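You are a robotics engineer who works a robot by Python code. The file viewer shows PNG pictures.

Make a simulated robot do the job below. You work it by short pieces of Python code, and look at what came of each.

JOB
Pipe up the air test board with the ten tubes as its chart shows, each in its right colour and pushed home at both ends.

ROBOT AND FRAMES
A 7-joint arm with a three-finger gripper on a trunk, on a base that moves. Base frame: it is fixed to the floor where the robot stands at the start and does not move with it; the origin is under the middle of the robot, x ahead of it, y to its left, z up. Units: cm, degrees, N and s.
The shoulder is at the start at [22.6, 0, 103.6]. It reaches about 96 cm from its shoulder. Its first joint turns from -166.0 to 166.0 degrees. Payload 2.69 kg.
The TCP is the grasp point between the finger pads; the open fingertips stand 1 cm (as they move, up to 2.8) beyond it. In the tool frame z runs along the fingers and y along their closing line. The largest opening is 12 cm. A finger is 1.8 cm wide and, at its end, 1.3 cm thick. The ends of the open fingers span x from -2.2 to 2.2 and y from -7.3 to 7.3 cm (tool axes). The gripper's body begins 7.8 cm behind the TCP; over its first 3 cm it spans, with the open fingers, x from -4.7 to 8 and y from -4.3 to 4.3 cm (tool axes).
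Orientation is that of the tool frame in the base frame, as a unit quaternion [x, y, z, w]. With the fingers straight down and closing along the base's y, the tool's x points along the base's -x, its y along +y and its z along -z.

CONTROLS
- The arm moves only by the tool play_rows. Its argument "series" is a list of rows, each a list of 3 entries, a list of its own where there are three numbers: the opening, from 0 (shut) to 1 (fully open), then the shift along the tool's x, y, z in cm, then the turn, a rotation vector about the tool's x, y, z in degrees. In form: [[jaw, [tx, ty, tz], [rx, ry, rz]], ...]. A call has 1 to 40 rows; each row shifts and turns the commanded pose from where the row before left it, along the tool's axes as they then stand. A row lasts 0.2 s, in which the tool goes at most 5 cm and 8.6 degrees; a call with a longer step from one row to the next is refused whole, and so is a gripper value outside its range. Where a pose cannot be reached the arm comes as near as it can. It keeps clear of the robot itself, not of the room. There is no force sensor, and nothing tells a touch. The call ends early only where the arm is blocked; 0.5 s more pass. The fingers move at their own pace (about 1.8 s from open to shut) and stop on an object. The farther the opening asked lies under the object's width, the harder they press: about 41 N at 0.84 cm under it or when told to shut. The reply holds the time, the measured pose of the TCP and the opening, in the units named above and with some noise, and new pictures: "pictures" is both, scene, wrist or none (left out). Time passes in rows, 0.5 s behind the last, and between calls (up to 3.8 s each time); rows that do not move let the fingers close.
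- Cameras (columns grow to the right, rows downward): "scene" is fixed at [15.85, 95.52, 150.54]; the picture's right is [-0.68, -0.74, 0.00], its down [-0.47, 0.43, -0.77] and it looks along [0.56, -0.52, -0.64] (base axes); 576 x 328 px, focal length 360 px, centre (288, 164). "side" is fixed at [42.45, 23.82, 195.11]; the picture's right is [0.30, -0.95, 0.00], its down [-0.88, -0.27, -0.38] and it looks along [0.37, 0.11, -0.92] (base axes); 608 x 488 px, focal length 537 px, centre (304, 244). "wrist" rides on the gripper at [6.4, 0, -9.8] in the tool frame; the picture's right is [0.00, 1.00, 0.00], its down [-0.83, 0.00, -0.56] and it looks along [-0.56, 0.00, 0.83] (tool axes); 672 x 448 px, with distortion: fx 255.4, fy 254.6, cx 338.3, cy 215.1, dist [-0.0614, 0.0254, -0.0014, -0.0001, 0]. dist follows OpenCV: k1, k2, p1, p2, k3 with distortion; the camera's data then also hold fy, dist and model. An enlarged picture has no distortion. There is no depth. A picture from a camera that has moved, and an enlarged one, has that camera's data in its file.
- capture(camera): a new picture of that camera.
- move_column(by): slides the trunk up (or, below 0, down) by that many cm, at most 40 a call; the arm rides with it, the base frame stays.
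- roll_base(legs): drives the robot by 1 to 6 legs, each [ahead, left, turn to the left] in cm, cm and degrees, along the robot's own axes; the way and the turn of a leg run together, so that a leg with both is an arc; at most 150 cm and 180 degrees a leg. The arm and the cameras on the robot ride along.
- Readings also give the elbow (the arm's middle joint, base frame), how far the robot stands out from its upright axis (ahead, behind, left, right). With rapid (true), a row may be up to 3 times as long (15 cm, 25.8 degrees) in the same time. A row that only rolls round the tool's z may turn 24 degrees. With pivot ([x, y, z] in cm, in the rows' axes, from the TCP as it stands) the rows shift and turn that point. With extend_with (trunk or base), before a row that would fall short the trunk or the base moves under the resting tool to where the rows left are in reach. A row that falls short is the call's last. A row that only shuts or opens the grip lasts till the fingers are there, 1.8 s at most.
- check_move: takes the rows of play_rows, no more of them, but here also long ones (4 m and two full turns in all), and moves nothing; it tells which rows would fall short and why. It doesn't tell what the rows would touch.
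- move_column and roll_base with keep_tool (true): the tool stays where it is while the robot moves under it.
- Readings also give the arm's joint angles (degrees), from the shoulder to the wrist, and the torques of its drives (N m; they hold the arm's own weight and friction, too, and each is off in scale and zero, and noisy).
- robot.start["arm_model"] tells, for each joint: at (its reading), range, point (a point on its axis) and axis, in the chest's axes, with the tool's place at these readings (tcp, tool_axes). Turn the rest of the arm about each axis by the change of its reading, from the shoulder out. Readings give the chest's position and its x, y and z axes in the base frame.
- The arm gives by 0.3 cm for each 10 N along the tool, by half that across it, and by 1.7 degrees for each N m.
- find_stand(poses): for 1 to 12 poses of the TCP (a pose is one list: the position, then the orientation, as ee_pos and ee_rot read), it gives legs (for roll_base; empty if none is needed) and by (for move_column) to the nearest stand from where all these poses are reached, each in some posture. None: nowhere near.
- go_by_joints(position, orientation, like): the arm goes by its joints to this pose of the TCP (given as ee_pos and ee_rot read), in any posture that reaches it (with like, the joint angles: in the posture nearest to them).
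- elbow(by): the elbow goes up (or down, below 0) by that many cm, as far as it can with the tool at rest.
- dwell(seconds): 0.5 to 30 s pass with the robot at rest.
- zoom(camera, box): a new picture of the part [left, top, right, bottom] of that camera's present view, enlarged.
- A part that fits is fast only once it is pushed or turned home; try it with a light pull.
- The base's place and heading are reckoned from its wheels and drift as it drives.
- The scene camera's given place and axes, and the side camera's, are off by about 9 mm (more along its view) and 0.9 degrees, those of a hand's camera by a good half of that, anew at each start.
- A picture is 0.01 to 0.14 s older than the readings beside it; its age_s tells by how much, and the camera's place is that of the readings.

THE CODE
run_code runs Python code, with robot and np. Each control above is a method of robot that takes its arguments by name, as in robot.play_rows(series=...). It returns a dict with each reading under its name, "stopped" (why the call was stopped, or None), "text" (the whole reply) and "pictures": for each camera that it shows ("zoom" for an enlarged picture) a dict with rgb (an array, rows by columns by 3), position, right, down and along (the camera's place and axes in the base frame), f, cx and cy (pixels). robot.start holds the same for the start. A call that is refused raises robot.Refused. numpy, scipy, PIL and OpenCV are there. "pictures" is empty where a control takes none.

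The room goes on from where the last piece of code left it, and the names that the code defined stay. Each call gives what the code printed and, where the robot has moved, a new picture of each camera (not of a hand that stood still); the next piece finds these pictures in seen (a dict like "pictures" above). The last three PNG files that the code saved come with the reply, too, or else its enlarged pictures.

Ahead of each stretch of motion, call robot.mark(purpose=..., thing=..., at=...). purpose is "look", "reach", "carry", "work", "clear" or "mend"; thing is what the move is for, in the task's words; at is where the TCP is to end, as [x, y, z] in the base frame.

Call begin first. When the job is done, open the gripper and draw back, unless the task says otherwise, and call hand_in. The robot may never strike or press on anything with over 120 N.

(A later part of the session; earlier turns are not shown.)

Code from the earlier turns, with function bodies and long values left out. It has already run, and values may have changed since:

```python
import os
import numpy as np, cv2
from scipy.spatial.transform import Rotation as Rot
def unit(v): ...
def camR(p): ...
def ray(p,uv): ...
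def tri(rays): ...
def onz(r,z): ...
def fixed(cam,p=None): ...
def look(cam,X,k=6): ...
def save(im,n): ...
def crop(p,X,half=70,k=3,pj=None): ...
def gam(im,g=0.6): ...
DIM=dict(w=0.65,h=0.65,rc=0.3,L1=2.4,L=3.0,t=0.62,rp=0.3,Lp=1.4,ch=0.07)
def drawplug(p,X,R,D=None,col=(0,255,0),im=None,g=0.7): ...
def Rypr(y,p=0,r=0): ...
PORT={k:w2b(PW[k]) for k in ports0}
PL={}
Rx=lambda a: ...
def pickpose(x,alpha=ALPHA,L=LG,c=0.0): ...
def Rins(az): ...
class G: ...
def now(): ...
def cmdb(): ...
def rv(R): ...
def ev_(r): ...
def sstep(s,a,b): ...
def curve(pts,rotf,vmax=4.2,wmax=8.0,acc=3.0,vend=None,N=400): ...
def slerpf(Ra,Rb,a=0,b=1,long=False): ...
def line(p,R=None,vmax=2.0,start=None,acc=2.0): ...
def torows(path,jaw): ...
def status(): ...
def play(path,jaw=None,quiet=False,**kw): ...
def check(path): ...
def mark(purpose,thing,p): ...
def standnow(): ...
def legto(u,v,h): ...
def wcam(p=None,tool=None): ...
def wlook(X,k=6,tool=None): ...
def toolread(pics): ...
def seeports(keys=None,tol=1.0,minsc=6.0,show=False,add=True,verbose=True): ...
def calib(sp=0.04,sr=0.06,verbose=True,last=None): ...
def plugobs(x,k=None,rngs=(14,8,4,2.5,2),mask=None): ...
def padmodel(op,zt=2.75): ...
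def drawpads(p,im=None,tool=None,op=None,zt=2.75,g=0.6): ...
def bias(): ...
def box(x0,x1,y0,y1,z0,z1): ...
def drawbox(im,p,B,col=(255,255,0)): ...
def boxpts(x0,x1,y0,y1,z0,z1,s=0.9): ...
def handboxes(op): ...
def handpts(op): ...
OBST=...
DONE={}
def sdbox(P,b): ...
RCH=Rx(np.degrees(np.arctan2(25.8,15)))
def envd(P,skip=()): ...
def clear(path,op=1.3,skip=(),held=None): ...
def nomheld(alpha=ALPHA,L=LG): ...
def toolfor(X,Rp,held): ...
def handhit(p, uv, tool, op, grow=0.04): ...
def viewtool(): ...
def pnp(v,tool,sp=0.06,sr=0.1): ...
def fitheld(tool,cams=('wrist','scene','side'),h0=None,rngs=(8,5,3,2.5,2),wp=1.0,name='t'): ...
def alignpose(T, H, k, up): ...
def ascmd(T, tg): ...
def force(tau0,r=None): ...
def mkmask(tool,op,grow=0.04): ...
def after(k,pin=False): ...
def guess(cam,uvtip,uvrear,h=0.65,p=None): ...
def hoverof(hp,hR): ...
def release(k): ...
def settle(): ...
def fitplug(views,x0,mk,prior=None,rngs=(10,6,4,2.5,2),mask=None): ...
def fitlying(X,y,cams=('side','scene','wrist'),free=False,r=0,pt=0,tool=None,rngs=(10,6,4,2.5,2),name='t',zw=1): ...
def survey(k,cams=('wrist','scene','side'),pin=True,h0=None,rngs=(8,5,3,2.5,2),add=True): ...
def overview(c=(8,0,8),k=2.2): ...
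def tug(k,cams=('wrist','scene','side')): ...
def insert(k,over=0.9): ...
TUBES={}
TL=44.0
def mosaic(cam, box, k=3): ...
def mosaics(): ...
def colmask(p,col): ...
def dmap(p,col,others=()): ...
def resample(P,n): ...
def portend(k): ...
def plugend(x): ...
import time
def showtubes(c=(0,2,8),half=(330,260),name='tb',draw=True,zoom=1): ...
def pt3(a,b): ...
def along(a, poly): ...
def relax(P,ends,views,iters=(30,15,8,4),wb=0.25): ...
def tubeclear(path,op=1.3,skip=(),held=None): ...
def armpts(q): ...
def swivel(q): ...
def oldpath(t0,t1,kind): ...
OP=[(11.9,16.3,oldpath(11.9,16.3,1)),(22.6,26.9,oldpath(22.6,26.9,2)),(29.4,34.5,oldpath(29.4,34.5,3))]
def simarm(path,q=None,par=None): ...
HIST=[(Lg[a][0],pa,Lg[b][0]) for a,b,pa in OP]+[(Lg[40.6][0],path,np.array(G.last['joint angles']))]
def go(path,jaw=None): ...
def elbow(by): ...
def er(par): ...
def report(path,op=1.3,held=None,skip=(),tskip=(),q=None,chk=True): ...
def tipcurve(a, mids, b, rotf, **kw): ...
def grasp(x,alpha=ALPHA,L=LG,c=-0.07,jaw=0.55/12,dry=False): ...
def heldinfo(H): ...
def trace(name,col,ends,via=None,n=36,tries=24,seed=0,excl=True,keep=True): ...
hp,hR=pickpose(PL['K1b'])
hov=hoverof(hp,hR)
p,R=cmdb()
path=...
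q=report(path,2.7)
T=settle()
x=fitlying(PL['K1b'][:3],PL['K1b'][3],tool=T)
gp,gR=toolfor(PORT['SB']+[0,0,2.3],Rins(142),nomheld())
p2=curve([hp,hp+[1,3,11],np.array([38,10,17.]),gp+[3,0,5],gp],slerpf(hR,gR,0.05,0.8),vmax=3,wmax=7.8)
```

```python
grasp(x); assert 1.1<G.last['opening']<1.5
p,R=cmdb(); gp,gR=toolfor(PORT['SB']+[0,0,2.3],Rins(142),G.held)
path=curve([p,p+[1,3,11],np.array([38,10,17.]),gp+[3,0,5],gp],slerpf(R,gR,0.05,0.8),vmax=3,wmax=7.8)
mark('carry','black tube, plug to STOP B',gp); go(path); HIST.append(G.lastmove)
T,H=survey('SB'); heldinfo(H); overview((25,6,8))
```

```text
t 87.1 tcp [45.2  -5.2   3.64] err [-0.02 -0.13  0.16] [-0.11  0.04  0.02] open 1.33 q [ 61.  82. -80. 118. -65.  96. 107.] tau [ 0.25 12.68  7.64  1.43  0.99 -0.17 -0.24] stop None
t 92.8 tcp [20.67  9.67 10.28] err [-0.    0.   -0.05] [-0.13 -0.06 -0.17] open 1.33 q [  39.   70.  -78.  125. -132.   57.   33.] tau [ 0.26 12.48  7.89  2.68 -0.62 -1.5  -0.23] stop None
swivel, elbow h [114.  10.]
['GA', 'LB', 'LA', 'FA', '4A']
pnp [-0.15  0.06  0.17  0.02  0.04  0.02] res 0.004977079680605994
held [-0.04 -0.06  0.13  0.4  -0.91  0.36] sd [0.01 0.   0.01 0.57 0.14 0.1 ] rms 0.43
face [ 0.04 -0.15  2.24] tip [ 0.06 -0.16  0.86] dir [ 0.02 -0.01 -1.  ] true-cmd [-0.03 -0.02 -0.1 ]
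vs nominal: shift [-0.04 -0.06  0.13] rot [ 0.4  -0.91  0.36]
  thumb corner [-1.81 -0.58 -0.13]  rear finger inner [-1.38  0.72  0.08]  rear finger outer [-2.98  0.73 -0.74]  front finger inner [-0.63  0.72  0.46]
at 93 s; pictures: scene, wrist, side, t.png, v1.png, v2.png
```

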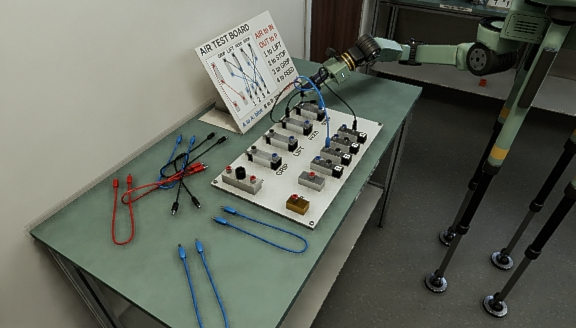

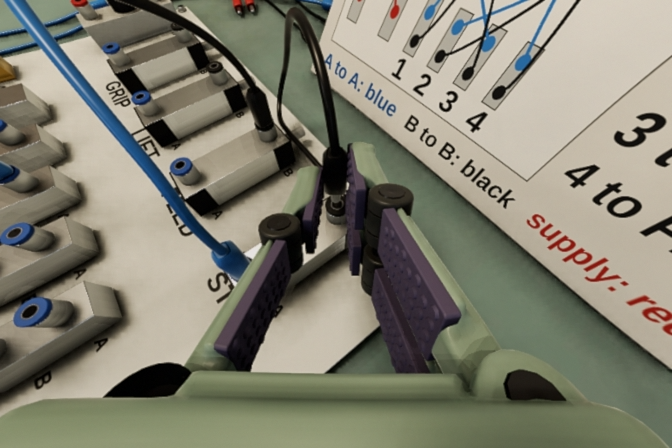

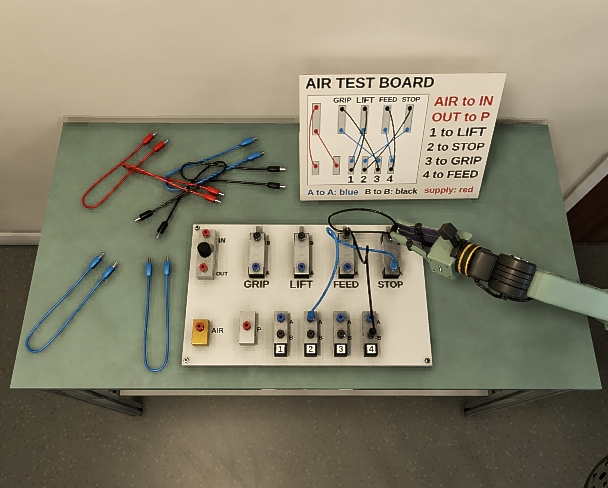

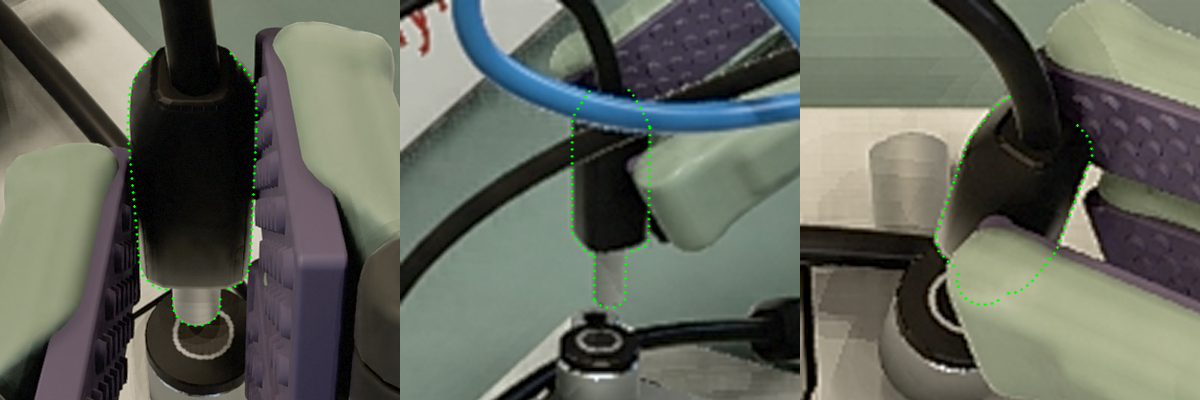

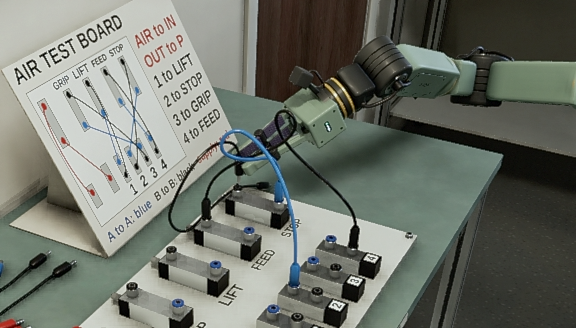

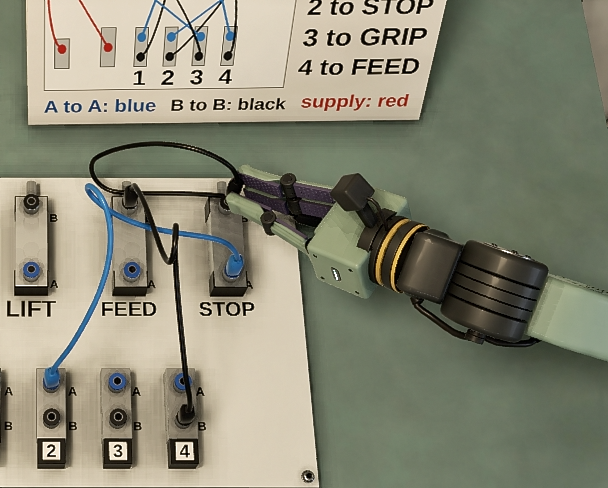

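```python
A=armpts(np.array(G.last['joint angles'])); print(envd(A),A[7]); print(clear([alignpose(G.T,G.H,'SB',0)],skip=('SB',)))
if insert('SB'):
    f=tug('SB'); DONE['SB']='K1b'
    c=np.array([24,12,1.]); save(gam(crop(look('scene',c),c,150,2)['rgb']),'t2'); save(gam(wlook(c,2.5)['rgb']),'t3')
```

```text
(11.67, 'table') [ 69.79 -11.58   9.05]
[(0.53, 'c18')]
stage1 face 0.62 F [-4.16  1.28  5.5 ]
stage2 face 0.04 F [-4.96  4.08 12.32]
pull F [ 0.43 -2.83 -6.9 ] face by reading 0.21
['GA', 'LB', 'LA', 'FA']
pnp [-0.06  0.05  0.08 -0.06  0.01  0.02] res 0.00702954869651254
held [-0.04  0.02 -0.02  1.13  1.34  0.53] sd [0.01 0.01 0.01 0.59 0.25 0.19] rms 0.45
face [-0.   -0.01  0.  ] tip [-0.01  0.01 -1.38] dir [-0.    0.01 -1.  ] true-cmd [-0.04 -0.03 -0.4 ]
at 97 s; pictures: scene, wrist, side, t.png, t2.png, t3.png
```

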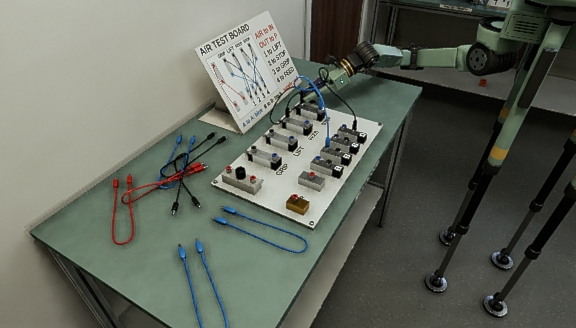

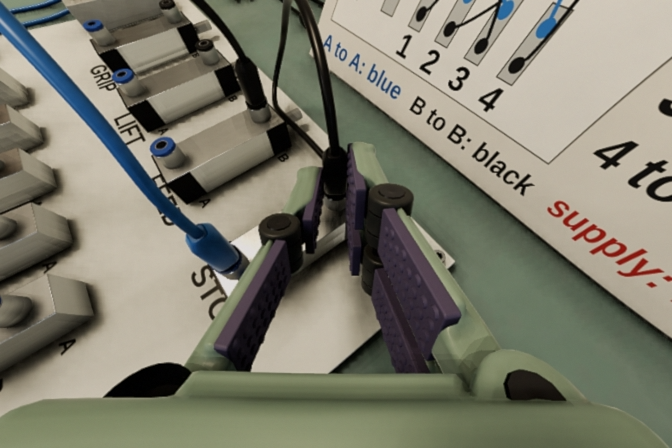

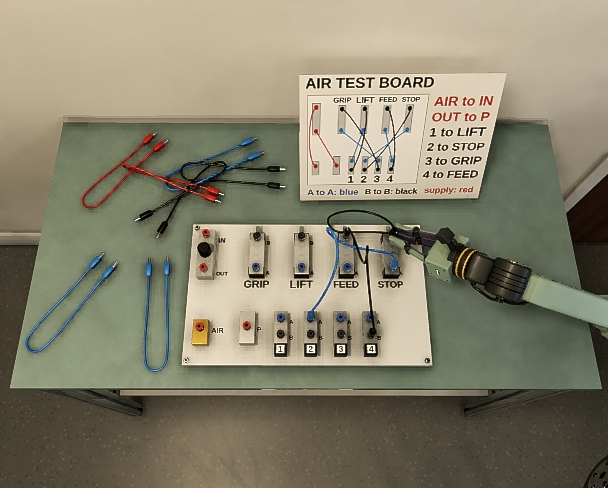

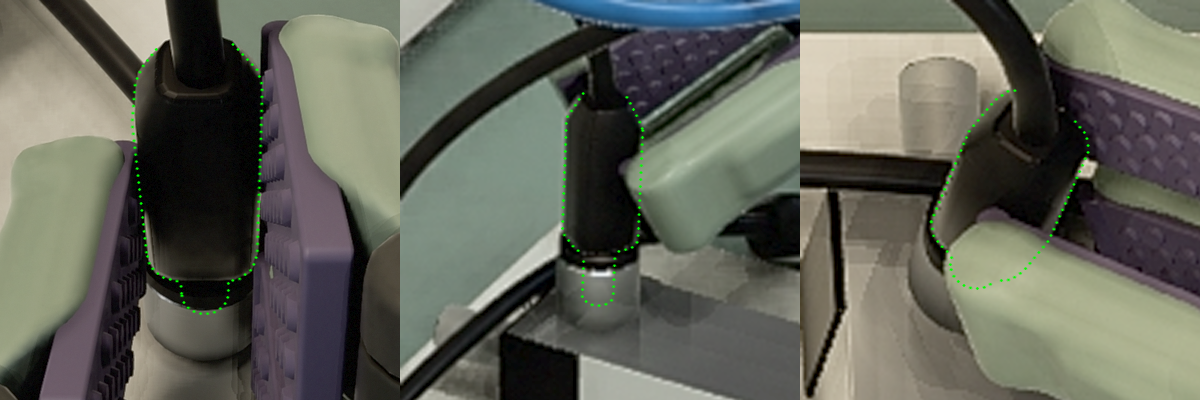

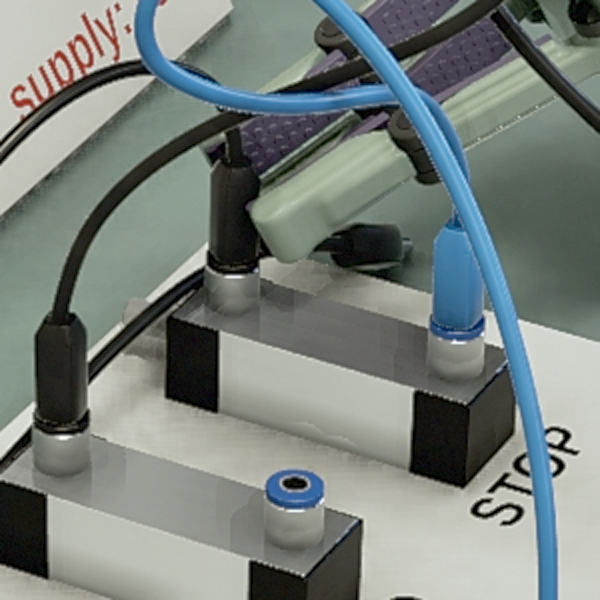

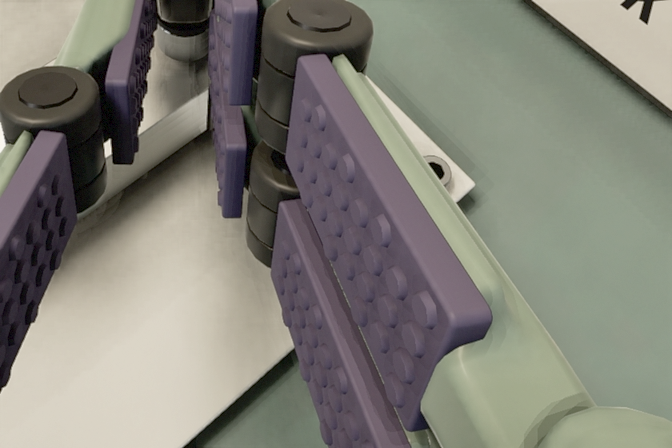

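```python
z=crop(look('scene',c),c,150,2)
for h in (0.6,1.2,1.85): print(h,onz(ray(z,(330,245)),h),onz(ray(z,(385,249)),h),onz(ray(z,(408,249)),h))
save(gam(crop(look('scene',c),onz(ray(z,(365,245)),1),50,6)['rgb'],.5),'t2'); save(gam(crop(look('side',c),c,150,2)['rgb']),'t3')
mosaics(); showtubes((15,10,6),draw=False)
```

```text
0.6 [28.   13.08  0.6 ] [28.63 11.47  0.6 ] [28.99 10.85  0.6 ]
1.2 [27.07 12.61  1.2 ] [27.7  11.03  1.2 ] [28.05 10.41  1.2 ]
1.85 [26.06 12.11  1.85] [26.68 10.54  1.85] [27.03  9.93  1.85]
at 97 s; pictures: t2.png, t3.png, tb.png
```

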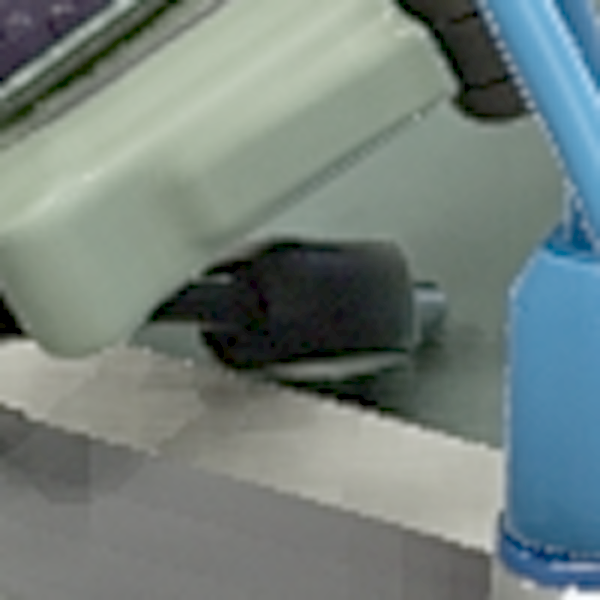

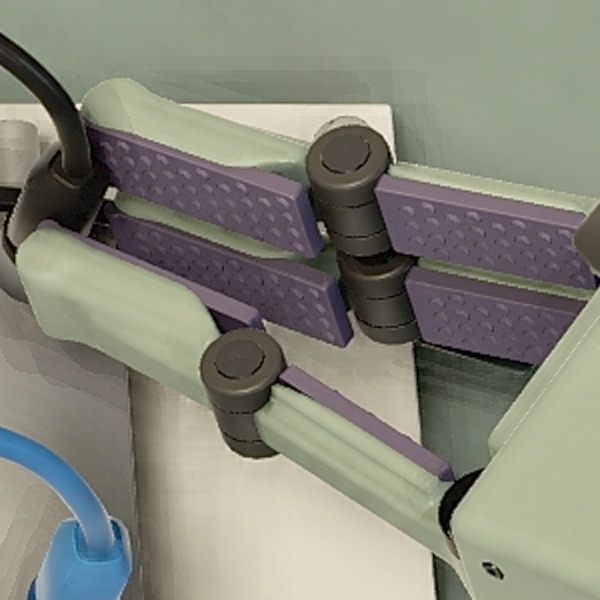

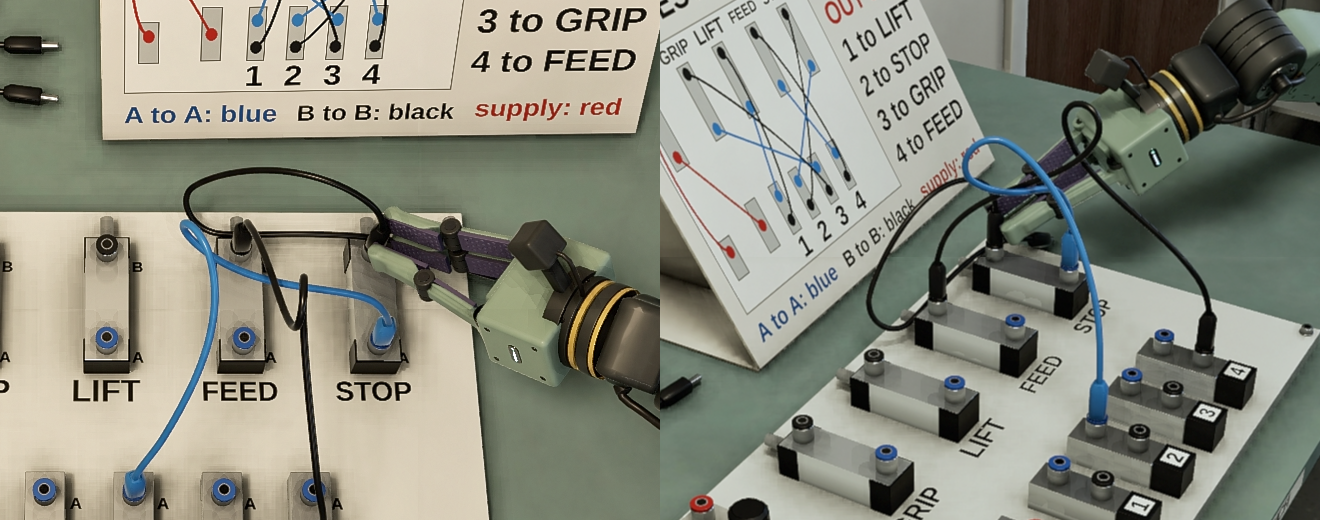

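```python
def seated(k,cams=('side','scene'),az0=(0,30,60),name=None,tool=None):
    c=PORT[k]+[0,0,1.4]; tool=tool or now(); V=[]
    for q in cams:
        if q=='wrist':
            w=wcam(tool=tool); z=wlook(c,float(np.clip(((c-w['position'])@camR(w))[2]/4.5,2,6)),tool); z['rs']=1.5
        else: z=look(q,c)
        V.append(z)
    G.usepin=False; out=[]
    for a in az0:
        mk=lambda x:(PORT[k]+[0,0,x[0]],Rins(x[1]),DIM)
        x=fitplug(V,[0.0,a],mk,rngs=(6,3,2),mask=mkmask(tool,G.last['opening'])); out.append((fitplug.rms,x))
    G.usepin=True; r,x=min(out,key=lambda o:o[0]); print(k,'face',round(x[0],2),'az',round(x[1]%90),'rms',round(r,2))
    return np.vstack([drawplug(crop(v,c,75,2),*mk(x)) for v in V])
save(np.hstack([seated(k) for k in ['SA','2A','FB','4B']]),'t')
```

```text
SA face 0.0 az 0 rms 0.5
2A face 0.03 az 17 rms 0.41
FB face -0.04 az 11 rms 0.46
4B face -0.02 az 6 rms 0.46
at 97 s; pictures: t.png
```

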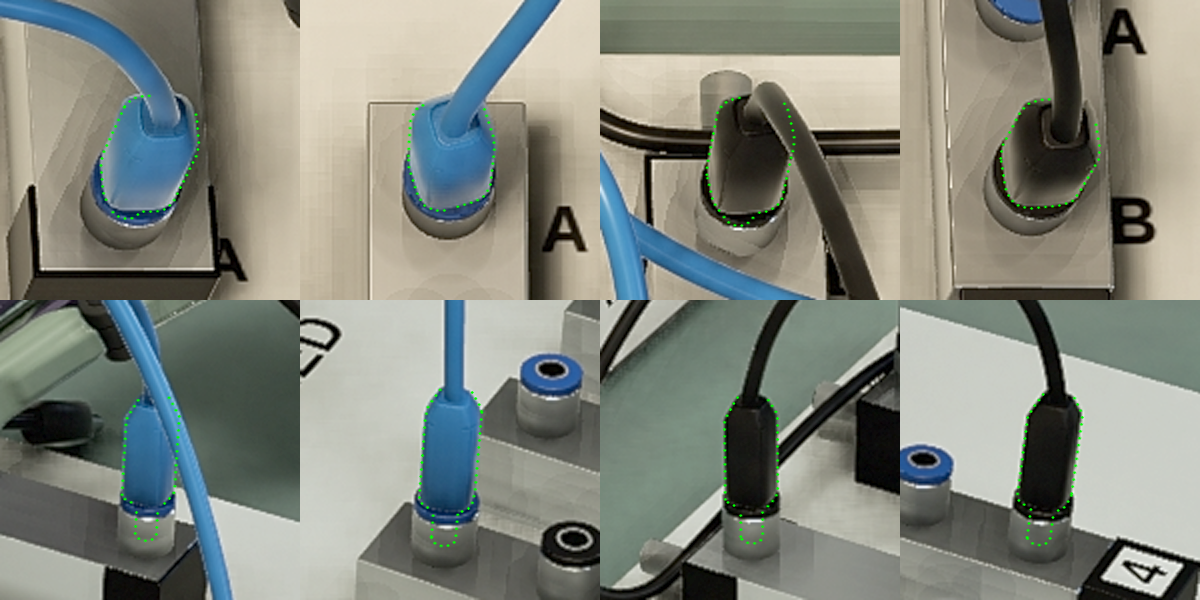

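```python
print(os.cpu_count())
rodsrc=r'''
NS=22; DS=TL/NS
def rexp(v):
    t=np.linalg.norm(v,axis=-1)[...,None,None]+1e-12; K=np.zeros(v.shape[:-1]+(3,3))
    K[...,0,1]=-v[...,2];K[...,0,2]=v[...,1];K[...,1,0]=v[...,2];K[...,1,2]=-v[...,0];K[...,2,0]=-v[...,1];K[...,2,1]=v[...,0]
    return np.eye(3)+np.sin(t)/t*K+(1-np.cos(t))/t**2*K@K
def rlog(R):
    w=np.stack([R[...,2,1]-R[...,1,2],R[...,0,2]-R[...,2,0],R[...,1,0]-R[...,0,1]],-1)/2; s=np.linalg.norm(w,axis=-1)+1e-12
    return w*(np.arctan2(s,(np.trace(R,axis1=-2,axis2=-1)-1)/2)/s)[...,None]
def skew(v):
    K=np.zeros(v.shape[:-1]+(3,3)); K[...,0,1]=-v[...,2];K[...,0,2]=v[...,1];K[...,1,0]=v[...,2];K[...,1,2]=-v[...,0];K[...,2,0]=-v[...,1];K[...,2,1]=v[...,0]; return K
# bodies 0 (plug a), 1..NS, NS+1 (plug b); x axis runs from a to b; the U turns about +z
BL=np.r_[3.0,np.full(NS,DS),3.0]; NB=NS+2
_pp=[]
for b,sg in ((0,1),(NB-1,-1)):
    x0=0 if b==0 else 3
    for x in (0.3,2.4):
        for y in(-.32,.32):
            for z in(-.32,.32): _pp.append((b,x0+sg*x,y,z,.33))
    _pp.append((b,x0-sg*1.1,0,0,.3))
for b in range(1,NS+1): _pp+= [(b,DS*.25,0,0,.25),(b,DS*.75,0,0,.25)]
_pp=np.array(_pp); PB=_pp[:,0].astype(int); PLoc=_pp[:,1:4]; PRad=_pp[:,4]
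ISPLUG=(PB==0)|(PB==NB-1); FLIP=np.diag([-1.,-1,1])
def boxsd(P,B):
    c=(B[:,0::2]+B[:,1::2])/2; h=(B[:,1::2]-B[:,0::2])/2; r=P[:,None]-c; q=np.abs(r)-h; o=np.maximum(q,0); no=np.linalg.norm(o,axis=-1)
    d=no+np.minimum(q.max(-1),0); i,j=np.nonzero(d<0.6); qq=q[i,j]
    n=np.where(no[i,j,None]>0,o[i,j]/(no[i,j,None]+1e-12),qq==qq.max(-1,keepdims=True))*np.sign(r[i,j]); return i,d[i,j],n
def segdist(a,u,b,v):
    r=a-b; A=(u*u).sum(-1);E=(v*v).sum(-1);F=(v*r).sum(-1);C=(u*r).sum(-1);B=(u*v).sum(-1)
    s=np.clip((B*F-C*E)/(A*E-B*B+1e-6),0,1); t=np.clip((B*s+F)/E,0,1); s=np.clip((B*t-C)/A,0,1); return s,t
class Rod:
    par=dict(EI=1200.,gj=0.8,mp=8.,mu=0.7,set=1.0)
    def __init__(s,p0,R): s.p0=np.array(p0,float); s.R=R.copy(); s.fix={}
    def copy(s): r=Rod(s.p0,s.R); r.fix=dict(s.fix); return r
    def nodes(s): return s.p0+np.vstack([np.zeros(3),np.cumsum(s.R[:,:,0]*BL[:,None],0)])
    def tube(s): return s.nodes()[1:-1]
    def plug(s,e):
        N=s.nodes(); return (N[0],s.R[0]@FLIP) if e=='a' else (N[-1],s.R[-1])
    def pts(s,N): return N[PB]+np.einsum('nij,nj->ni',s.R[PB],PLoc)
def simstep(rods,B,hand=None,static=None,iters=4,damp=1.0):
    par=Rod.par; K=np.array([par['gj'],1,1])*par['EI']/DS; Rr=rexp(np.c_[np.zeros((NB-1,2)),REST*par['set']]); nd=3+3*NB; n=len(rods)
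    m=np.where(ISPLUG,par['mp']/9,1.0); kc=1500.; X0=[r.pts(r.nodes()) for r in rods]; mv=0
    def pj(N,P,b):
        J=np.zeros((len(P),3,nd)); J[:,:,:3]=np.eye(3)
        J[:,:,3:]=(-skew(P[:,None]-N[None,:NB])*(np.arange(NB)[None]<=b[:,None])[...,None,None]).transpose(0,2,1,3).reshape(len(P),3,-1); return J
    for it in range(iters):
        Hs=np.zeros((n*nd,n*nd)); gs=np.zeros(n*nd); NN=[r.nodes() for r in rods]
        for k,r in enumerate(rods):
            H=Hs[k*nd:(k+1)*nd,k*nd:(k+1)*nd]; g=gs[k*nd:(k+1)*nd]; N=NN[k]; P=r.pts(N); J=pj(N,P,PB); dX=P-X0[k]
            Rq=r.R[:-1]@Rr; e=rlog(np.transpose(Rq,(0,2,1))@r.R[1:]); Kw=Rq@(K[:,None]*np.transpose(Rq,(0,2,1))); g[6:]+=np.einsum('nij,nj->ni',Rq,e*K).ravel()
            for i in range(NB-1): H[6+3*i:9+3*i,6+3*i:9+3*i]+=Kw[i]*1.3
            W=np.tile(np.eye(3)*0.12*damp,(len(P),1,1)); F=dX*0.12*damp; F[:,2]+=m
            cs=[boxsd(P,B)+(par['mu'],)]
            i,d,nn=boxsd((P-[0,23,.5])@RCH,np.array([[-1.9,40.7,-.3,30.2,-6,0.]])); cs.append((i,d,nn@RCH.T,par['mu']))
            if hand is not None:
                i,d,nn=boxsd((P-hand[0])@hand[1],hand[2]); ok=~ISPLUG[i]|~np.isin(PB[i],[0 if e_=='a' else NB-1 for e_ in r.fix]); cs.append((i[ok],d[ok],nn[ok]@hand[1].T,0.))
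            for i,d,nn,mu in cs:
                pen=PRad[i]-d+0.02; ok=(pen>0)&~np.isin(PB[i],[0 if e_=='a' else NB-1 for e_ in r.fix]); i,pen,nn=i[ok],pen[ok],nn[ok]
                fn=kc*np.where(pen<0.03,pen**2/0.06,pen-0.015); kn=kc*np.clip(pen/0.03,0.15,1); o=nn[:,:,None]*nn[:,None,:]; dt=dX[i]-nn*(dX[i]*nn).sum(1)[:,None]
                w=mu*np.minimum(fn,60)/np.maximum(np.linalg.norm(dt,axis=1),0.02)
                np.add.at(F,i,-fn[:,None]*nn+w[:,None]*dt); np.add.at(W,i,kn[:,None,None]*o+w[:,None,None]*(np.eye(3)-o))
            Jf=J.reshape(-1,nd); g+=Jf.T@F.ravel(); H+=Jf.T@(W@J).reshape(-1,nd); H+=np.eye(nd)*3
            for e_,(X,Rp) in r.fix.items():
                x,Rc=r.plug(e_); b=0 if e_=='a' else NB-1; Jx=pj(N,x[None],np.array([b]))[0]; Jr=np.c_[np.zeros((3,3)),np.kron((np.arange(NB)<=b)[None],np.eye(3))]
                g+=3000*Jx.T@(x-X)+4e4*Jr.T@rlog(Rc@Rp.T); H+=3000*Jx.T@Jx+4e4*Jr.T@Jr
        # tube against tube
        A=np.vstack([N[:-1] for N in NN]); U=np.vstack([np.diff(N,axis=0) for N in NN]); own=np.repeat(np.arange(n),NB); bi=np.tile(np.arange(NB),n); rad=np.where((bi==0)|(bi==NB-1),.68,.33)
        C=A+U/2; i,j=np.nonzero(np.triu(np.linalg.norm(C[:,None]-C[None],axis=-1)<4.0,1)); ok=(own[i]!=own[j])|(np.abs(bi[i]-bi[j])>2); i,j=i[ok],j[ok]
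        if len(i):
            s_,t_=segdist(A[i],U[i],A[j],U[j]); pa=A[i]+U[i]*s_[:,None]; pb=A[j]+U[j]*t_[:,None]; d=np.linalg.norm(pa-pb,axis=1); pen=rad[i]+rad[j]-d
            for a in np.nonzero(pen>0)[0]:
                nn=(pa[a]-pb[a])/(d[a]+1e-9); v=np.zeros(n*nd); ka,kb=own[i[a]],own[j[a]]
                v[ka*nd:(ka+1)*nd]+=nn@pj(NN[ka],pa[a][None],bi[i[a]][None])[0]; v[kb*nd:(kb+1)*nd]-=nn@pj(NN[kb],pb[a][None],bi[j[a]][None])[0]
                gs-=v*2500*pen[a]**2; z=np.nonzero(v)[0]; Hs[np.ix_(z,z)]+=np.outer(v[z],v[z])*5000*max(pen[a],0.04)
        dq=-np.linalg.solve(Hs,gs)
        for k,r in enumerate(rods):
            d=dq[k*nd:(k+1)*nd]; w=np.cumsum(d[3:].reshape(-1,3),0); dn=d[:3]+np.vstack([np.zeros(3),np.cumsum(np.cross(w,r.R[:,:,0]*BL[:,None]),0)])
            mx=max(np.linalg.norm(dn,axis=1).max(),np.abs(w).max()*1.5); sc=min(1,0.28/(mx+1e-9)); r.p0=r.p0+d[:3]*sc; r.R=rexp(w*sc)@r.R; mv=max(mv,mx) if it==iters-1 else 0
    return mv
def envboxes(done):
    B=[b for k,b in OBST.items() if k!='wall']; B=[(b[0],b[1],b[2],b[3],b[4]-3,b[5]) for b in B]
    return np.array(B+[(X[0]-.7,X[0]+.7,X[1]-.7,X[1]+.7,2,X[2]+(2.8 if k in done else -0.1)) for k,X in PORT.items()]+[(-1.9,40.7,23,42,-2,.5),(-200,200,46,60,-50,200)])
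def rodflat(xa):
    Rp=Rypr(*xa[3:6]); R=[Rp@FLIP]
    for a in REST: R.append(R[-1]@rexp(np.array([0,0,a])))
    return Rod(xa[:3],np.array(R))
HB=np.array(handboxes(1.3))
def simcarry(rods,k,e,path,held,done=(),step=0.22,settle=25,hand=True):
    B=envboxes(done); r=rods[k]; X0,R0=r.plug(e); p,R=path[0]
    # the held plug's roll may differ by quarter turns from the grip's frame
    Q=min([Rx(a) for a in (0,90,180,270)],key=lambda Q:np.linalg.norm(rlog(R0.T@R@held[1]@Q))); prev=(X0-(R0@Q.T@held[1].T)@held[0],R0@Q.T@held[1].T)
    for p,R in path:
        w=rlog(prev[1].T@R); m=int(np.ceil((np.linalg.norm(p-prev[0])+np.linalg.norm(w)*12)/step))
        for s in np.arange(1,m+1)/max(m,1):
            pp=prev[0]+(p-prev[0])*s; RR=prev[1]@rexp(w*s); r.fix[e]=(pp+RR@held[0],RR@held[1]@Q)
            for rep in range(4):
                if simstep(rods,B,(pp,RR,HB) if hand else None,iters=2)<0.3: break
        prev=(p,R)
    for i in range(settle): simstep(rods,B,(p,R,HB) if hand else None,iters=3)
    return rods
def xof(r,e):
    X,R=r.plug(e); Q=min([Rx(a) for a in (0,90,180,270)],key=lambda Q:-(R@Q)[2,2]); return np.r_[X,Rot.from_matrix(R@Q).as_euler('ZYX',degrees=True)]
'''
open('rod.py','w').write(rodsrc); exec(rodsrc)
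# rest shape from a free tube
trace('B2','B',(plugend(PL['B2a']),plugend(PL['B2b'])),via=[(-34.4,-10,.25),(-33.5,-16,.25),(-31.5,-17,.25),(-29.5,-14,.25),(-30,-5,.25)],n=45)
P=TUBES.pop('B2')[::2]; hd=np.unwrap(np.r_[np.radians(PL['B2a'][3]-180),np.arctan2(*np.diff(P,axis=0)[:,1::-1].T),np.radians(PL['B2b'][3])]); REST=np.diff(hd); REST=(REST+REST[::-1])/2
print(np.degrees(REST).round(1),np.degrees(REST.sum()))
r=rodflat(PL['B2a']); print(xof(r,'b'),PL['B2b'])
```

```text
2
B2 cost [0.51] top [-30.93   2.81   0.65]
[-0.2 -0.8 -0.7 -0.4  0.   0.4  0.2 -0.1  3.  18.1 43.4 54.4 43.4 18.1  3.  -0.1  0.2  0.4  0.  -0.4 -0.7 -0.8 -0.2] 180.0195174396005
[-31.13   6.83   0.65  94.55   0.03  -0.03] [-31.25   6.8    0.65  94.55   0.04  -0.01]
at 97 s; pictures: none, as the robot has not moved
```

```python
PL['B3b0']=np.array([35.82,-6.26,.65,-83.72,0,0])
def down(path,d=2.2): return list(path)+[(path[-1][0]-[0,0,d],path[-1][1])]
CASES=[('B3b0','b',down(OP[0][2]),(34.55,-2.31,-64)),('K2b','b',down(HIST[5][1]),(28.4,10.95,-44)),('K1b','a',down(HIST[-1][1]),(29.4,11.8,-10))]
def runcase(i):
    k,e,pa,obs=CASES[i]; r=rodflat(PL[k]); simcarry([r],0,e,pa,nomheld(),done=('FB','SA') if i==2 else ()); x=xof(r,'a' if e=='b' else 'b'); P=r.tube(); return r,x,P
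for EI,gj,mp in [(1200,.8,8),(600,.8,8),(2400,.8,8)]:
    Rod.par.update(EI=EI,gj=gj,mp=mp); t0=time.time()
    for i in range(3):
        r,x,P=runcase(i); print(EI,gj,mp,x.round(1),CASES[i][3],'mid',P[11].round(1),'top',P[:,2].max().round(1))
    print(time.time()-t0)
```

```text
1200 0.8 8 [ 36.5  -5.5   0.7 -62.2  -0.5   1.3] (34.55, -2.31, -64) mid [28.  17.2  1.9] top 11.7
1200 0.8 8 [ 38.9   9.2   0.7 -25.   -0.2   0.1] (28.4, 10.95, -44) mid [20.6 23.7  3. ] top 11.5
1200 0.8 8 [ 35.5   5.3   0.7 -38.7   0.5   1.4] (29.4, 11.8, -10) mid [22.1 23.4  1.4] top 12.0
3.0681276321411133
600 0.8 8 [ 37.8  -6.    0.8 -54.8  -2.8 -18.2] (34.55, -2.31, -64) mid [27.4 15.6  1.4] top 11.6
600 0.8 8 [44.9  8.8  0.8 -7.5 -2.4  1.5] (28.4, 10.95, -44) mid [24.2 19.4  1.5] top 10.8
600 0.8 8 [ 43.   -2.5   0.9 -51.8  -3.5 -37.9] (29.4, 11.8, -10) mid [34.5 17.6  2. ] top 10.6
3.2582502365112305
2400 0.8 8 [ 32.1  -0.9   0.7 -72.2  20.9  40.9] (34.55, -2.31, -64) mid [28.  20.4 11.7] top 14.2
2400 0.8 8 [ 26.8  13.7   0.9 -36.6  24.8  13.5] (28.4, 10.95, -44) mid [12.7 29.2 12.4] top 14.8
2400 0.8 8 [26.9 11.   0.8 31.5 25.4  0.5] (29.4, 11.8, -10) mid [ 9.6 -3.5  9.9] top 14.4
2.9530837535858154
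at 97 s; pictures: none, as the robot has not moved
```

```python
a=tri([ray(fixed('side'),(424,199)),ray(fixed('scene'),(291,87))]); print(a)
MID=[a[0],np.array([15,27,11.]),np.array([4,15.5,5.])]
rng=np.random.default_rng(1); res=[]; t0=time.time()
while time.time()-t0<150:
    par=dict(EI=float(np.exp(rng.uniform(np.log(1400),np.log(3500)))),gj=rng.uniform(.3,1.2),mp=float(np.exp(rng.uniform(np.log(4),np.log(25)))),mu=rng.uniform(.3,1.0),set=1.0); Rod.par.update(par); e=0; o=[]
    for i in range(3):
        r,x,P=runcase(i); ob=CASES[i][3]; d=np.linalg.norm(x[:2]-ob[:2])+abs((x[3]-ob[2]+180)%360-180)/8+np.linalg.norm(P[9:14]-MID[i],axis=1).min()*.6; e+=d; o.append(round(d,1))
        if e>25: e+=(2-i)*10; break
    res.append((e,par,o))
res.sort(key=lambda r:r[0]); print(len(res))
for e,par,o in res[:10]: print(round(e,1),{k:round(v,2) for k,v in par.items()},np.array(o))
```

```text
(array([26.47, 20.42,  5.48]), [0.08599269583745138, 0.08599269583743929])
47
15.4 {'EI': 1502.46, 'gj': 0.74, 'mp': 5.91, 'mu': 0.39, 'set': 1.0} [2.3 6.5 6.6]
17.2 {'EI': 1582.96, 'gj': 0.66, 'mp': 5.81, 'mu': 0.48, 'set': 1.0} [2.2 7.3 7.7]
18.1 {'EI': 2111.36, 'gj': 0.63, 'mp': 4.89, 'mu': 0.44, 'set': 1.0} [7.1 4.3 6.7]
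19.7 {'EI': 2520.07, 'gj': 0.64, 'mp': 8.05, 'mu': 0.65, 'set': 1.0} [8.6 5.8 5.3]
19.8 {'EI': 1451.72, 'gj': 0.78, 'mp': 9.28, 'mu': 0.34, 'set': 1.0} [3.2 8.9 7.7]
19.8 {'EI': 1668.71, 'gj': 1.02, 'mp': 5.68, 'mu': 0.36, 'set': 1.0} [ 2.3  2.2 15.3]
22.5 {'EI': 1834.9, 'gj': 1.06, 'mp': 5.02, 'mu': 0.81, 'set': 1.0} [ 2.7  4.  15.8]
23.3 {'EI': 1622.03, 'gj': 1.17, 'mp': 10.3, 'mu': 0.38, 'set': 1.0} [ 3.1  5.4 14.8]
23.4 {'EI': 2257.69, 'gj': 0.58, 'mp': 8.26, 'mu': 0.96, 'set': 1.0} [ 4.9  6.9 11.6]
23.6 {'EI': 1893.83, 'gj': 1.01, 'mp': 6.97, 'mu': 0.62, 'set': 1.0} [ 2.9  3.6 17.2]
at 97 s; pictures: none, as the robot has not moved
```

```python
Rod.par.update(EI=1750,gj=.8,mp=6,mu=.45)
def moveplug(rods,k,e,X,Rp,done=(),free=False,lift=0):
    r=rods[k]; X0,R0=r.plug(e); I=(np.zeros(3),np.eye(3))
    pa=([(X0+[0,0,lift],R0),(X+[0,0,lift],Rp)] if lift else [])+[(X,Rp)]
    simcarry(rods,k,e,pa if not lift else [(X0,R0)]+pa,I,done,hand=False,settle=10)
    if free: r.fix.pop(e)
def plot(rods,name='sim',extra=None,lim=(-62,62,-22,46),s=7):
    u0,u1,v0,v1=lim; W=int((u1-u0)*s); H=int((v1-v0)*s); im=np.full((H+32*s,W+H,3),235,np.uint8)
    f=[lambda P:np.c_[(P[:,0]-u0)*s,(v1-P[:,1])*s],lambda P:np.c_[(P[:,0]-u0)*s,H+(31-P[:,2])*s],lambda P:np.c_[W+(P[:,1]-v0)*s,H+(31-P[:,2])*s]]
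    for k,b in OBST.items():
        if k in('wall',): continue
        Q=np.array([b[0::2],b[1::2]],float)
        for g in f: q=g(Q).astype(int); cv2.rectangle(im,tuple(q[0]),tuple(q[1]),(160,160,160),1)
    for k,X in PORT.items(): cv2.circle(im,tuple(f[0](X[None])[0].astype(int)),4,(120,120,120),1)
    cv2.polylines(im,[f[0](np.array([[-1.7,23,0],[40.5,23,0],[40.5,38,0],[-1.7,38,0]])).astype(np.int32)],True,(160,160,160))
    cols=[(0,80,255),(0,0,0),(200,0,0),(0,150,0),(200,120,0),(150,0,200),(0,160,160),(120,120,0),(255,0,150),(90,90,90)]
    for P in (extra or []):
        for g in f:
            for q in g(P): cv2.circle(im,tuple(q.astype(int)),1,(255,120,120),-1)
    for i,r in enumerate(rods):
        N=r.nodes() if hasattr(r,'nodes') else r
        for g in f:
            q=g(N).astype(np.int32); cv2.polylines(im,[q],False,cols[i%10],2,cv2.LINE_AA); cv2.line(im,tuple(q[0]),tuple(q[1]),cols[i%10],6); cv2.line(im,tuple(q[-2]),tuple(q[-1]),cols[i%10],6)
    if name: save(im,name)
    return im
rB=runcase(0)[0]; RS=[rB]; moveplug(RS,0,'b',PORT['SA'],Rins(92)); moveplug(RS,0,'a',PL['B3b'][:3],Rypr(PL['B3b'][3]))
simcarry(RS,0,'a',down(OP[2][2]),nomheld()); moveplug(RS,0,'a',PORT['2A'],Rins(105))
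rK=runcase(1)[0]; RS.append(rK); moveplug(RS,1,'b',PORT['FB'],Rins(188)); xk=np.array([28.4,10.94,.7,-43.8,13,0]); moveplug(RS,1,'a',xk[:3],Rypr(*xk[3:]))
p,R=pickpose(xk); gp,gR=toolfor(PORT['4B']+[0,0,2.4],Rins(100),nomheld())
simcarry(RS,1,'a',down(curve([p,p+[0,0,12],np.array([25,-1,25.]),gp+[1,-2,11],gp+[0,0,4],gp],slerpf(R,gR,0.1,0.8))),nomheld()); moveplug(RS,1,'a',PORT['4B'],Rins(96))
RS.append(rodflat(PL['K1b'])); simcarry(RS,2,'a',CASES[2][2],nomheld()); print(xof(RS[2],'b')); moveplug(RS,2,'a',PORT['SB'],Rins(142))
xk=np.array([29.4,11.8,.7,-10,17,0]); moveplug(RS,2,'b',xk[:3],Rypr(*xk[3:]))
plot(RS,extra=list(TUBES.values()),lim=(-15,45,-20,35),s=10)
```

```text
[ 28.53  11.88   2.51  -4.08  14.55 -25.87]
at 97 s; pictures: sim.png
```

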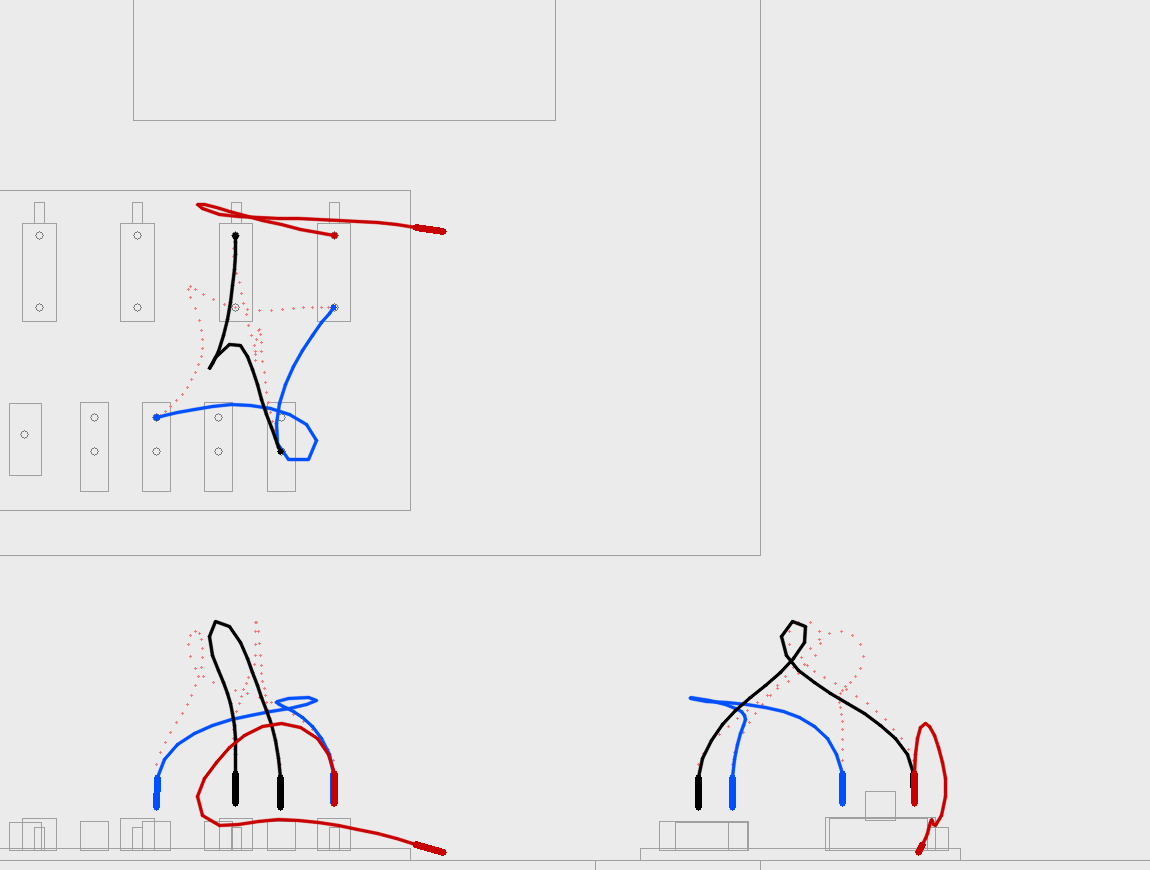

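```python
rodsrc=rodsrc.replace("Rq=r.R[:-1]@Rr;","Rq=r.R[:-1]@(Rr if r.rest is None else r.rest);").replace("F[:,2]+=m\n","F[:,2]+=m*(r.rest is None)\n").replace("s.fix={}\n","s.fix={}; s.rest=None\n").replace("r.fix=dict(s.fix); return r","r.fix=dict(s.fix); r.rest=s.rest; return r")
_par=Rod.par; exec(rodsrc); Rod.par=_par
def conv(r):
    q=Rod(r.p0,r.R); q.fix=r.fix; return q
def rodfrom(P):
    P=resample(P,NS+1); T=np.vstack([[0,0,1.],np.diff(P,axis=0),[0,0,-1.]]); T/=np.linalg.norm(T,axis=1)[:,None]; R=[Rins(0)@FLIP]
    for t in T[1:]:
        x=R[-1][:,0]; ax=np.cross(x,t); R.append(rexp(ax/(np.linalg.norm(ax)+1e-9)*np.arccos(np.clip(x@t,-1,1)))@R[-1])
    r=Rod(P[0]-[0,0,3],np.array(R)); r.rest=np.transpose(r.R[:-1],(0,2,1))@r.R[1:]; r.fix={e:r.plug(e) for e in 'ab'}; return r
r1=conv(RS[2]); ims=[]
p,R=pickpose(xk)
for az in (100,50):
    rs=[rodfrom(TUBES['B3']),rodfrom(TUBES['K2']),r1.copy()]
    gp,gR=toolfor(PORT['2B']+[0,0,2.4],Rins(az),nomheld())
    pa=curve([p,p+[2,0,14],np.array([29,-4,24.]),np.array([14,-16,24.]),gp+[0,-1,7],gp],slerpf(R,gR,0.1,0.7))
    simcarry(rs,2,'b',down(pa),nomheld()); ims.append(plot(rs,None,extra=list(TUBES.values()),lim=(-10,35,-20,20),s=9))
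    e=np.degrees(np.linalg.norm(rlog(np.transpose(rs[2].R[:-1],(0,2,1))@rs[2].R[1:])[:,1:],axis=1)); print(e.round(0))
save(np.hstack(ims),'sim')
```

```text
[27. 18. 12.  8.  6.  4.  4.  6. 12. 32. 66. 85. 69. 35. 14.  8.  5.  3.  4.  7. 12. 18. 25.]
[26. 19. 13.  9.  7.  6.  6.  8. 14. 34. 67. 84. 67. 34. 15. 10.  8.  6.  5.  8. 12. 17. 24.]
at 97 s; pictures: sim.png
```

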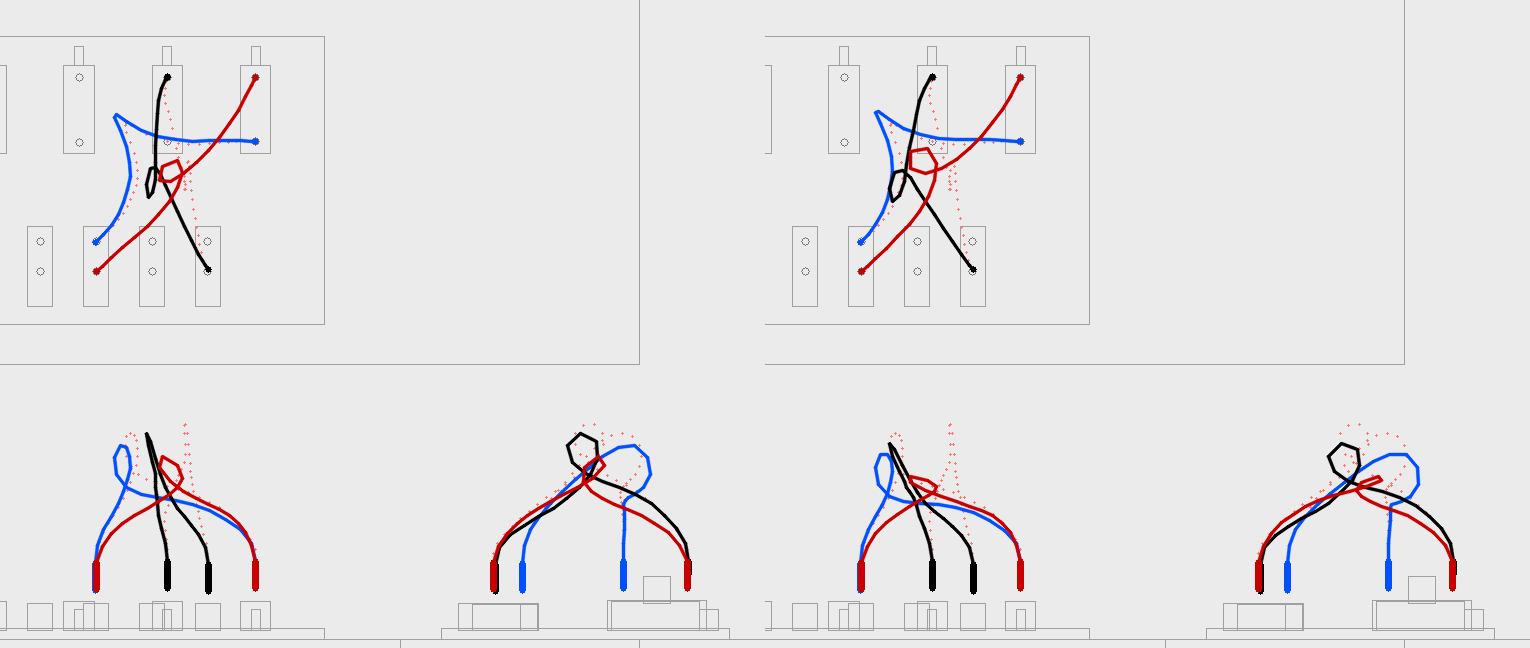

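```python
TUBES['K1']=resample(r1.tube(),36); trace('K1','K',(portend('SB'),plugend(xk)),via=[(15,14,12.8),(9,15.5,12),(4,15.5,7),(5,13.8,3.8),(9,13.2,3.8),(18,13,3.6)]); showtubes((15,10,6))
xe=xk.copy(); xe[5]=-8
hp,hR=pickpose(xe,c=0.05); hov=hp-hR[:,2]*3.0; p,R=cmdb()
path=curve([p,p-R[:,2]*6,p-R[:,2]*10+[5,3,0],hov+[3,0,3],hov],slerpf(R,hR,0.15,0.9),vmax=3,wmax=7.5)
report(path,2.7); print(clear([(hp,hR)],2.7),tubeclear([(hp,hR)],2.7))
```

```text
K1 cost [3.83] top [14.77 13.13 12.52]
rows 17 every row is in reach
 env 0.5SB 1.2SB 2.9 3.5 4.2 5.1 6.0 7.0 8.0 8.3 8.2 7.8 7.0 5.8 4.1 2.8 2.4
 tubes 1.1K1 1.7K1 3.4 3.9 4.7 5.6 6.5 7.6 8.1 8.0 7.6 7.0 6.2 5.1 3.7 2.6 2.2
 arm to tubes 15.2 env (4.8, 'table') margin 5.0 q end [  9.  98. -86.  68. -81. 109. -22.] elbow 27
 arm to tubes 15.2 env (4.9, 'table') margin 0.0 q end [  8.  92. -78.  68. -90. 115. -22.] elbow 24
[(0.49, 'board')] [(1.1, 'K1')]
at 97 s; pictures: scene, wrist, side, tb.png
```

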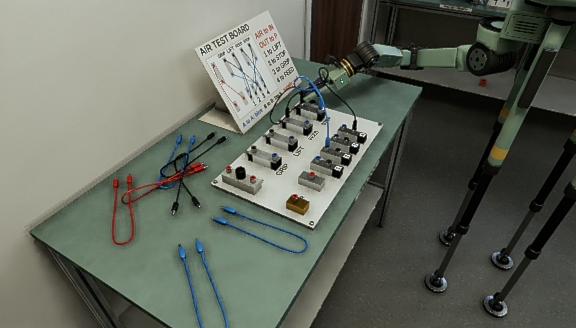

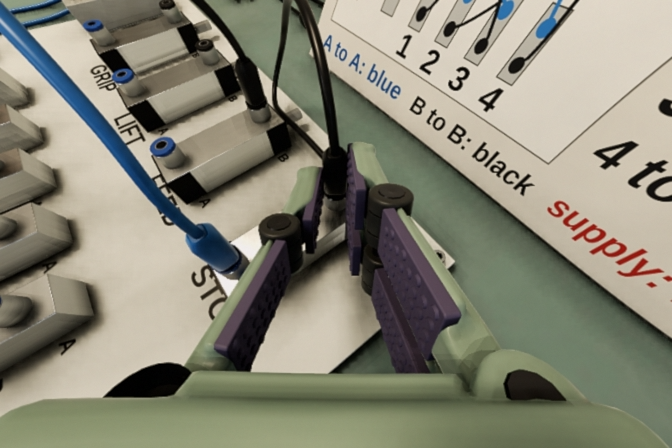

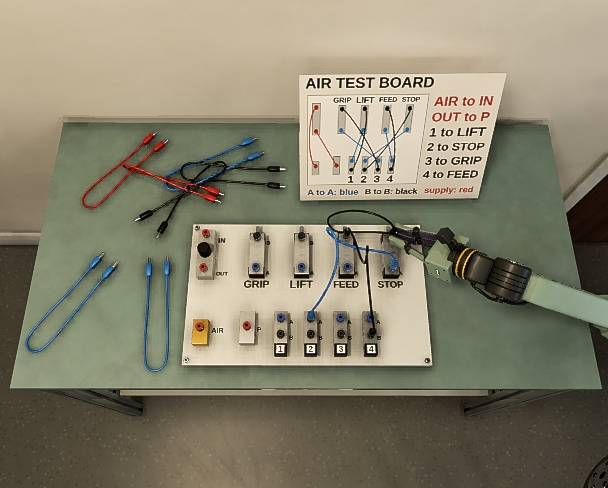

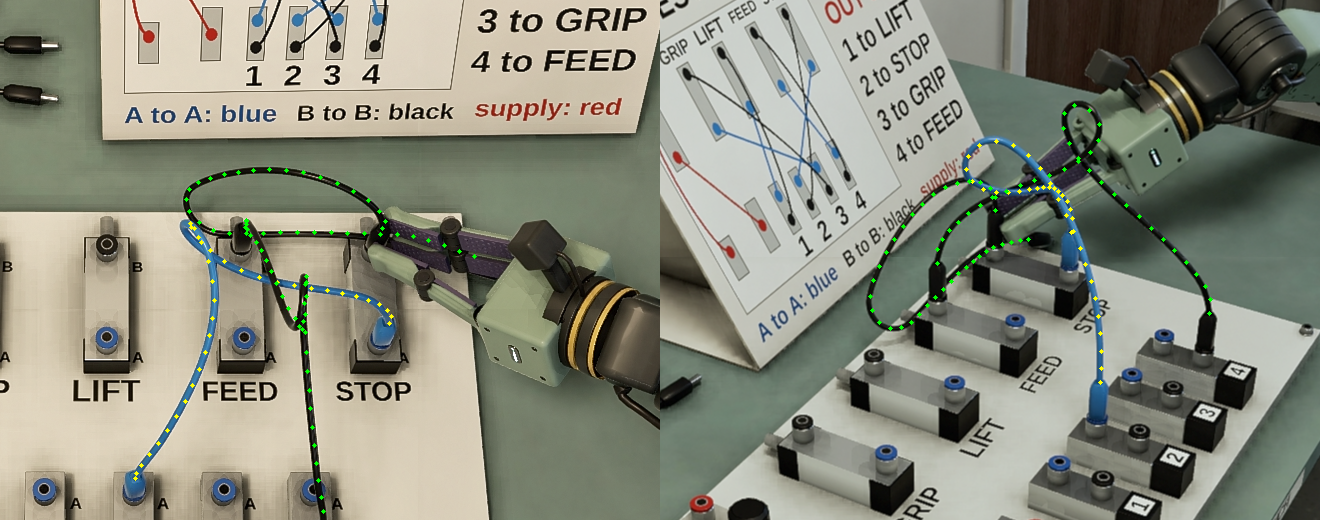

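```python
G.thing='black tube, plug in STOP B'; release('SB')
G.thing='black tube, plug for valve 2 B'; mark('reach',G.thing,hp); go(path); HIST.append(G.lastmove)
T=settle()
save(gam(wlook(xk[:3],3,T)['rgb']),'t2'); save(np.hstack([gam(crop(look(k,xk[:3]),xk[:3],100,3)['rgb']) for k in ('side','scene')]),'t3')
x=fitlying(xk[:3],xk[3],pt=xk[4],free=True,tool=T,rngs=(16,10,6,4,2.5,2))
```

```text
t 102.0 tcp [27.72 12.97  7.11] err [0.16 0.06 0.04] [-0.05  0.03 -0.26] open 2.73 q [  9. 102. -94.  68. -74. 104. -23.] tau [-0.25 19.26  6.69 -0.28  0.33  0.71 -0.13] stop None
swivel, elbow h [80. 29.]
plug [28.76 11.61  0.69  0.74 22.53 12.8 ] hand off [-0.11 -0.08 -0.04] sd [0.03 0.01 0.02 0.23 0.35 1.86] rms 0.46
at 102 s; pictures: scene, wrist, side, t2.png, t3.png, t.png
```

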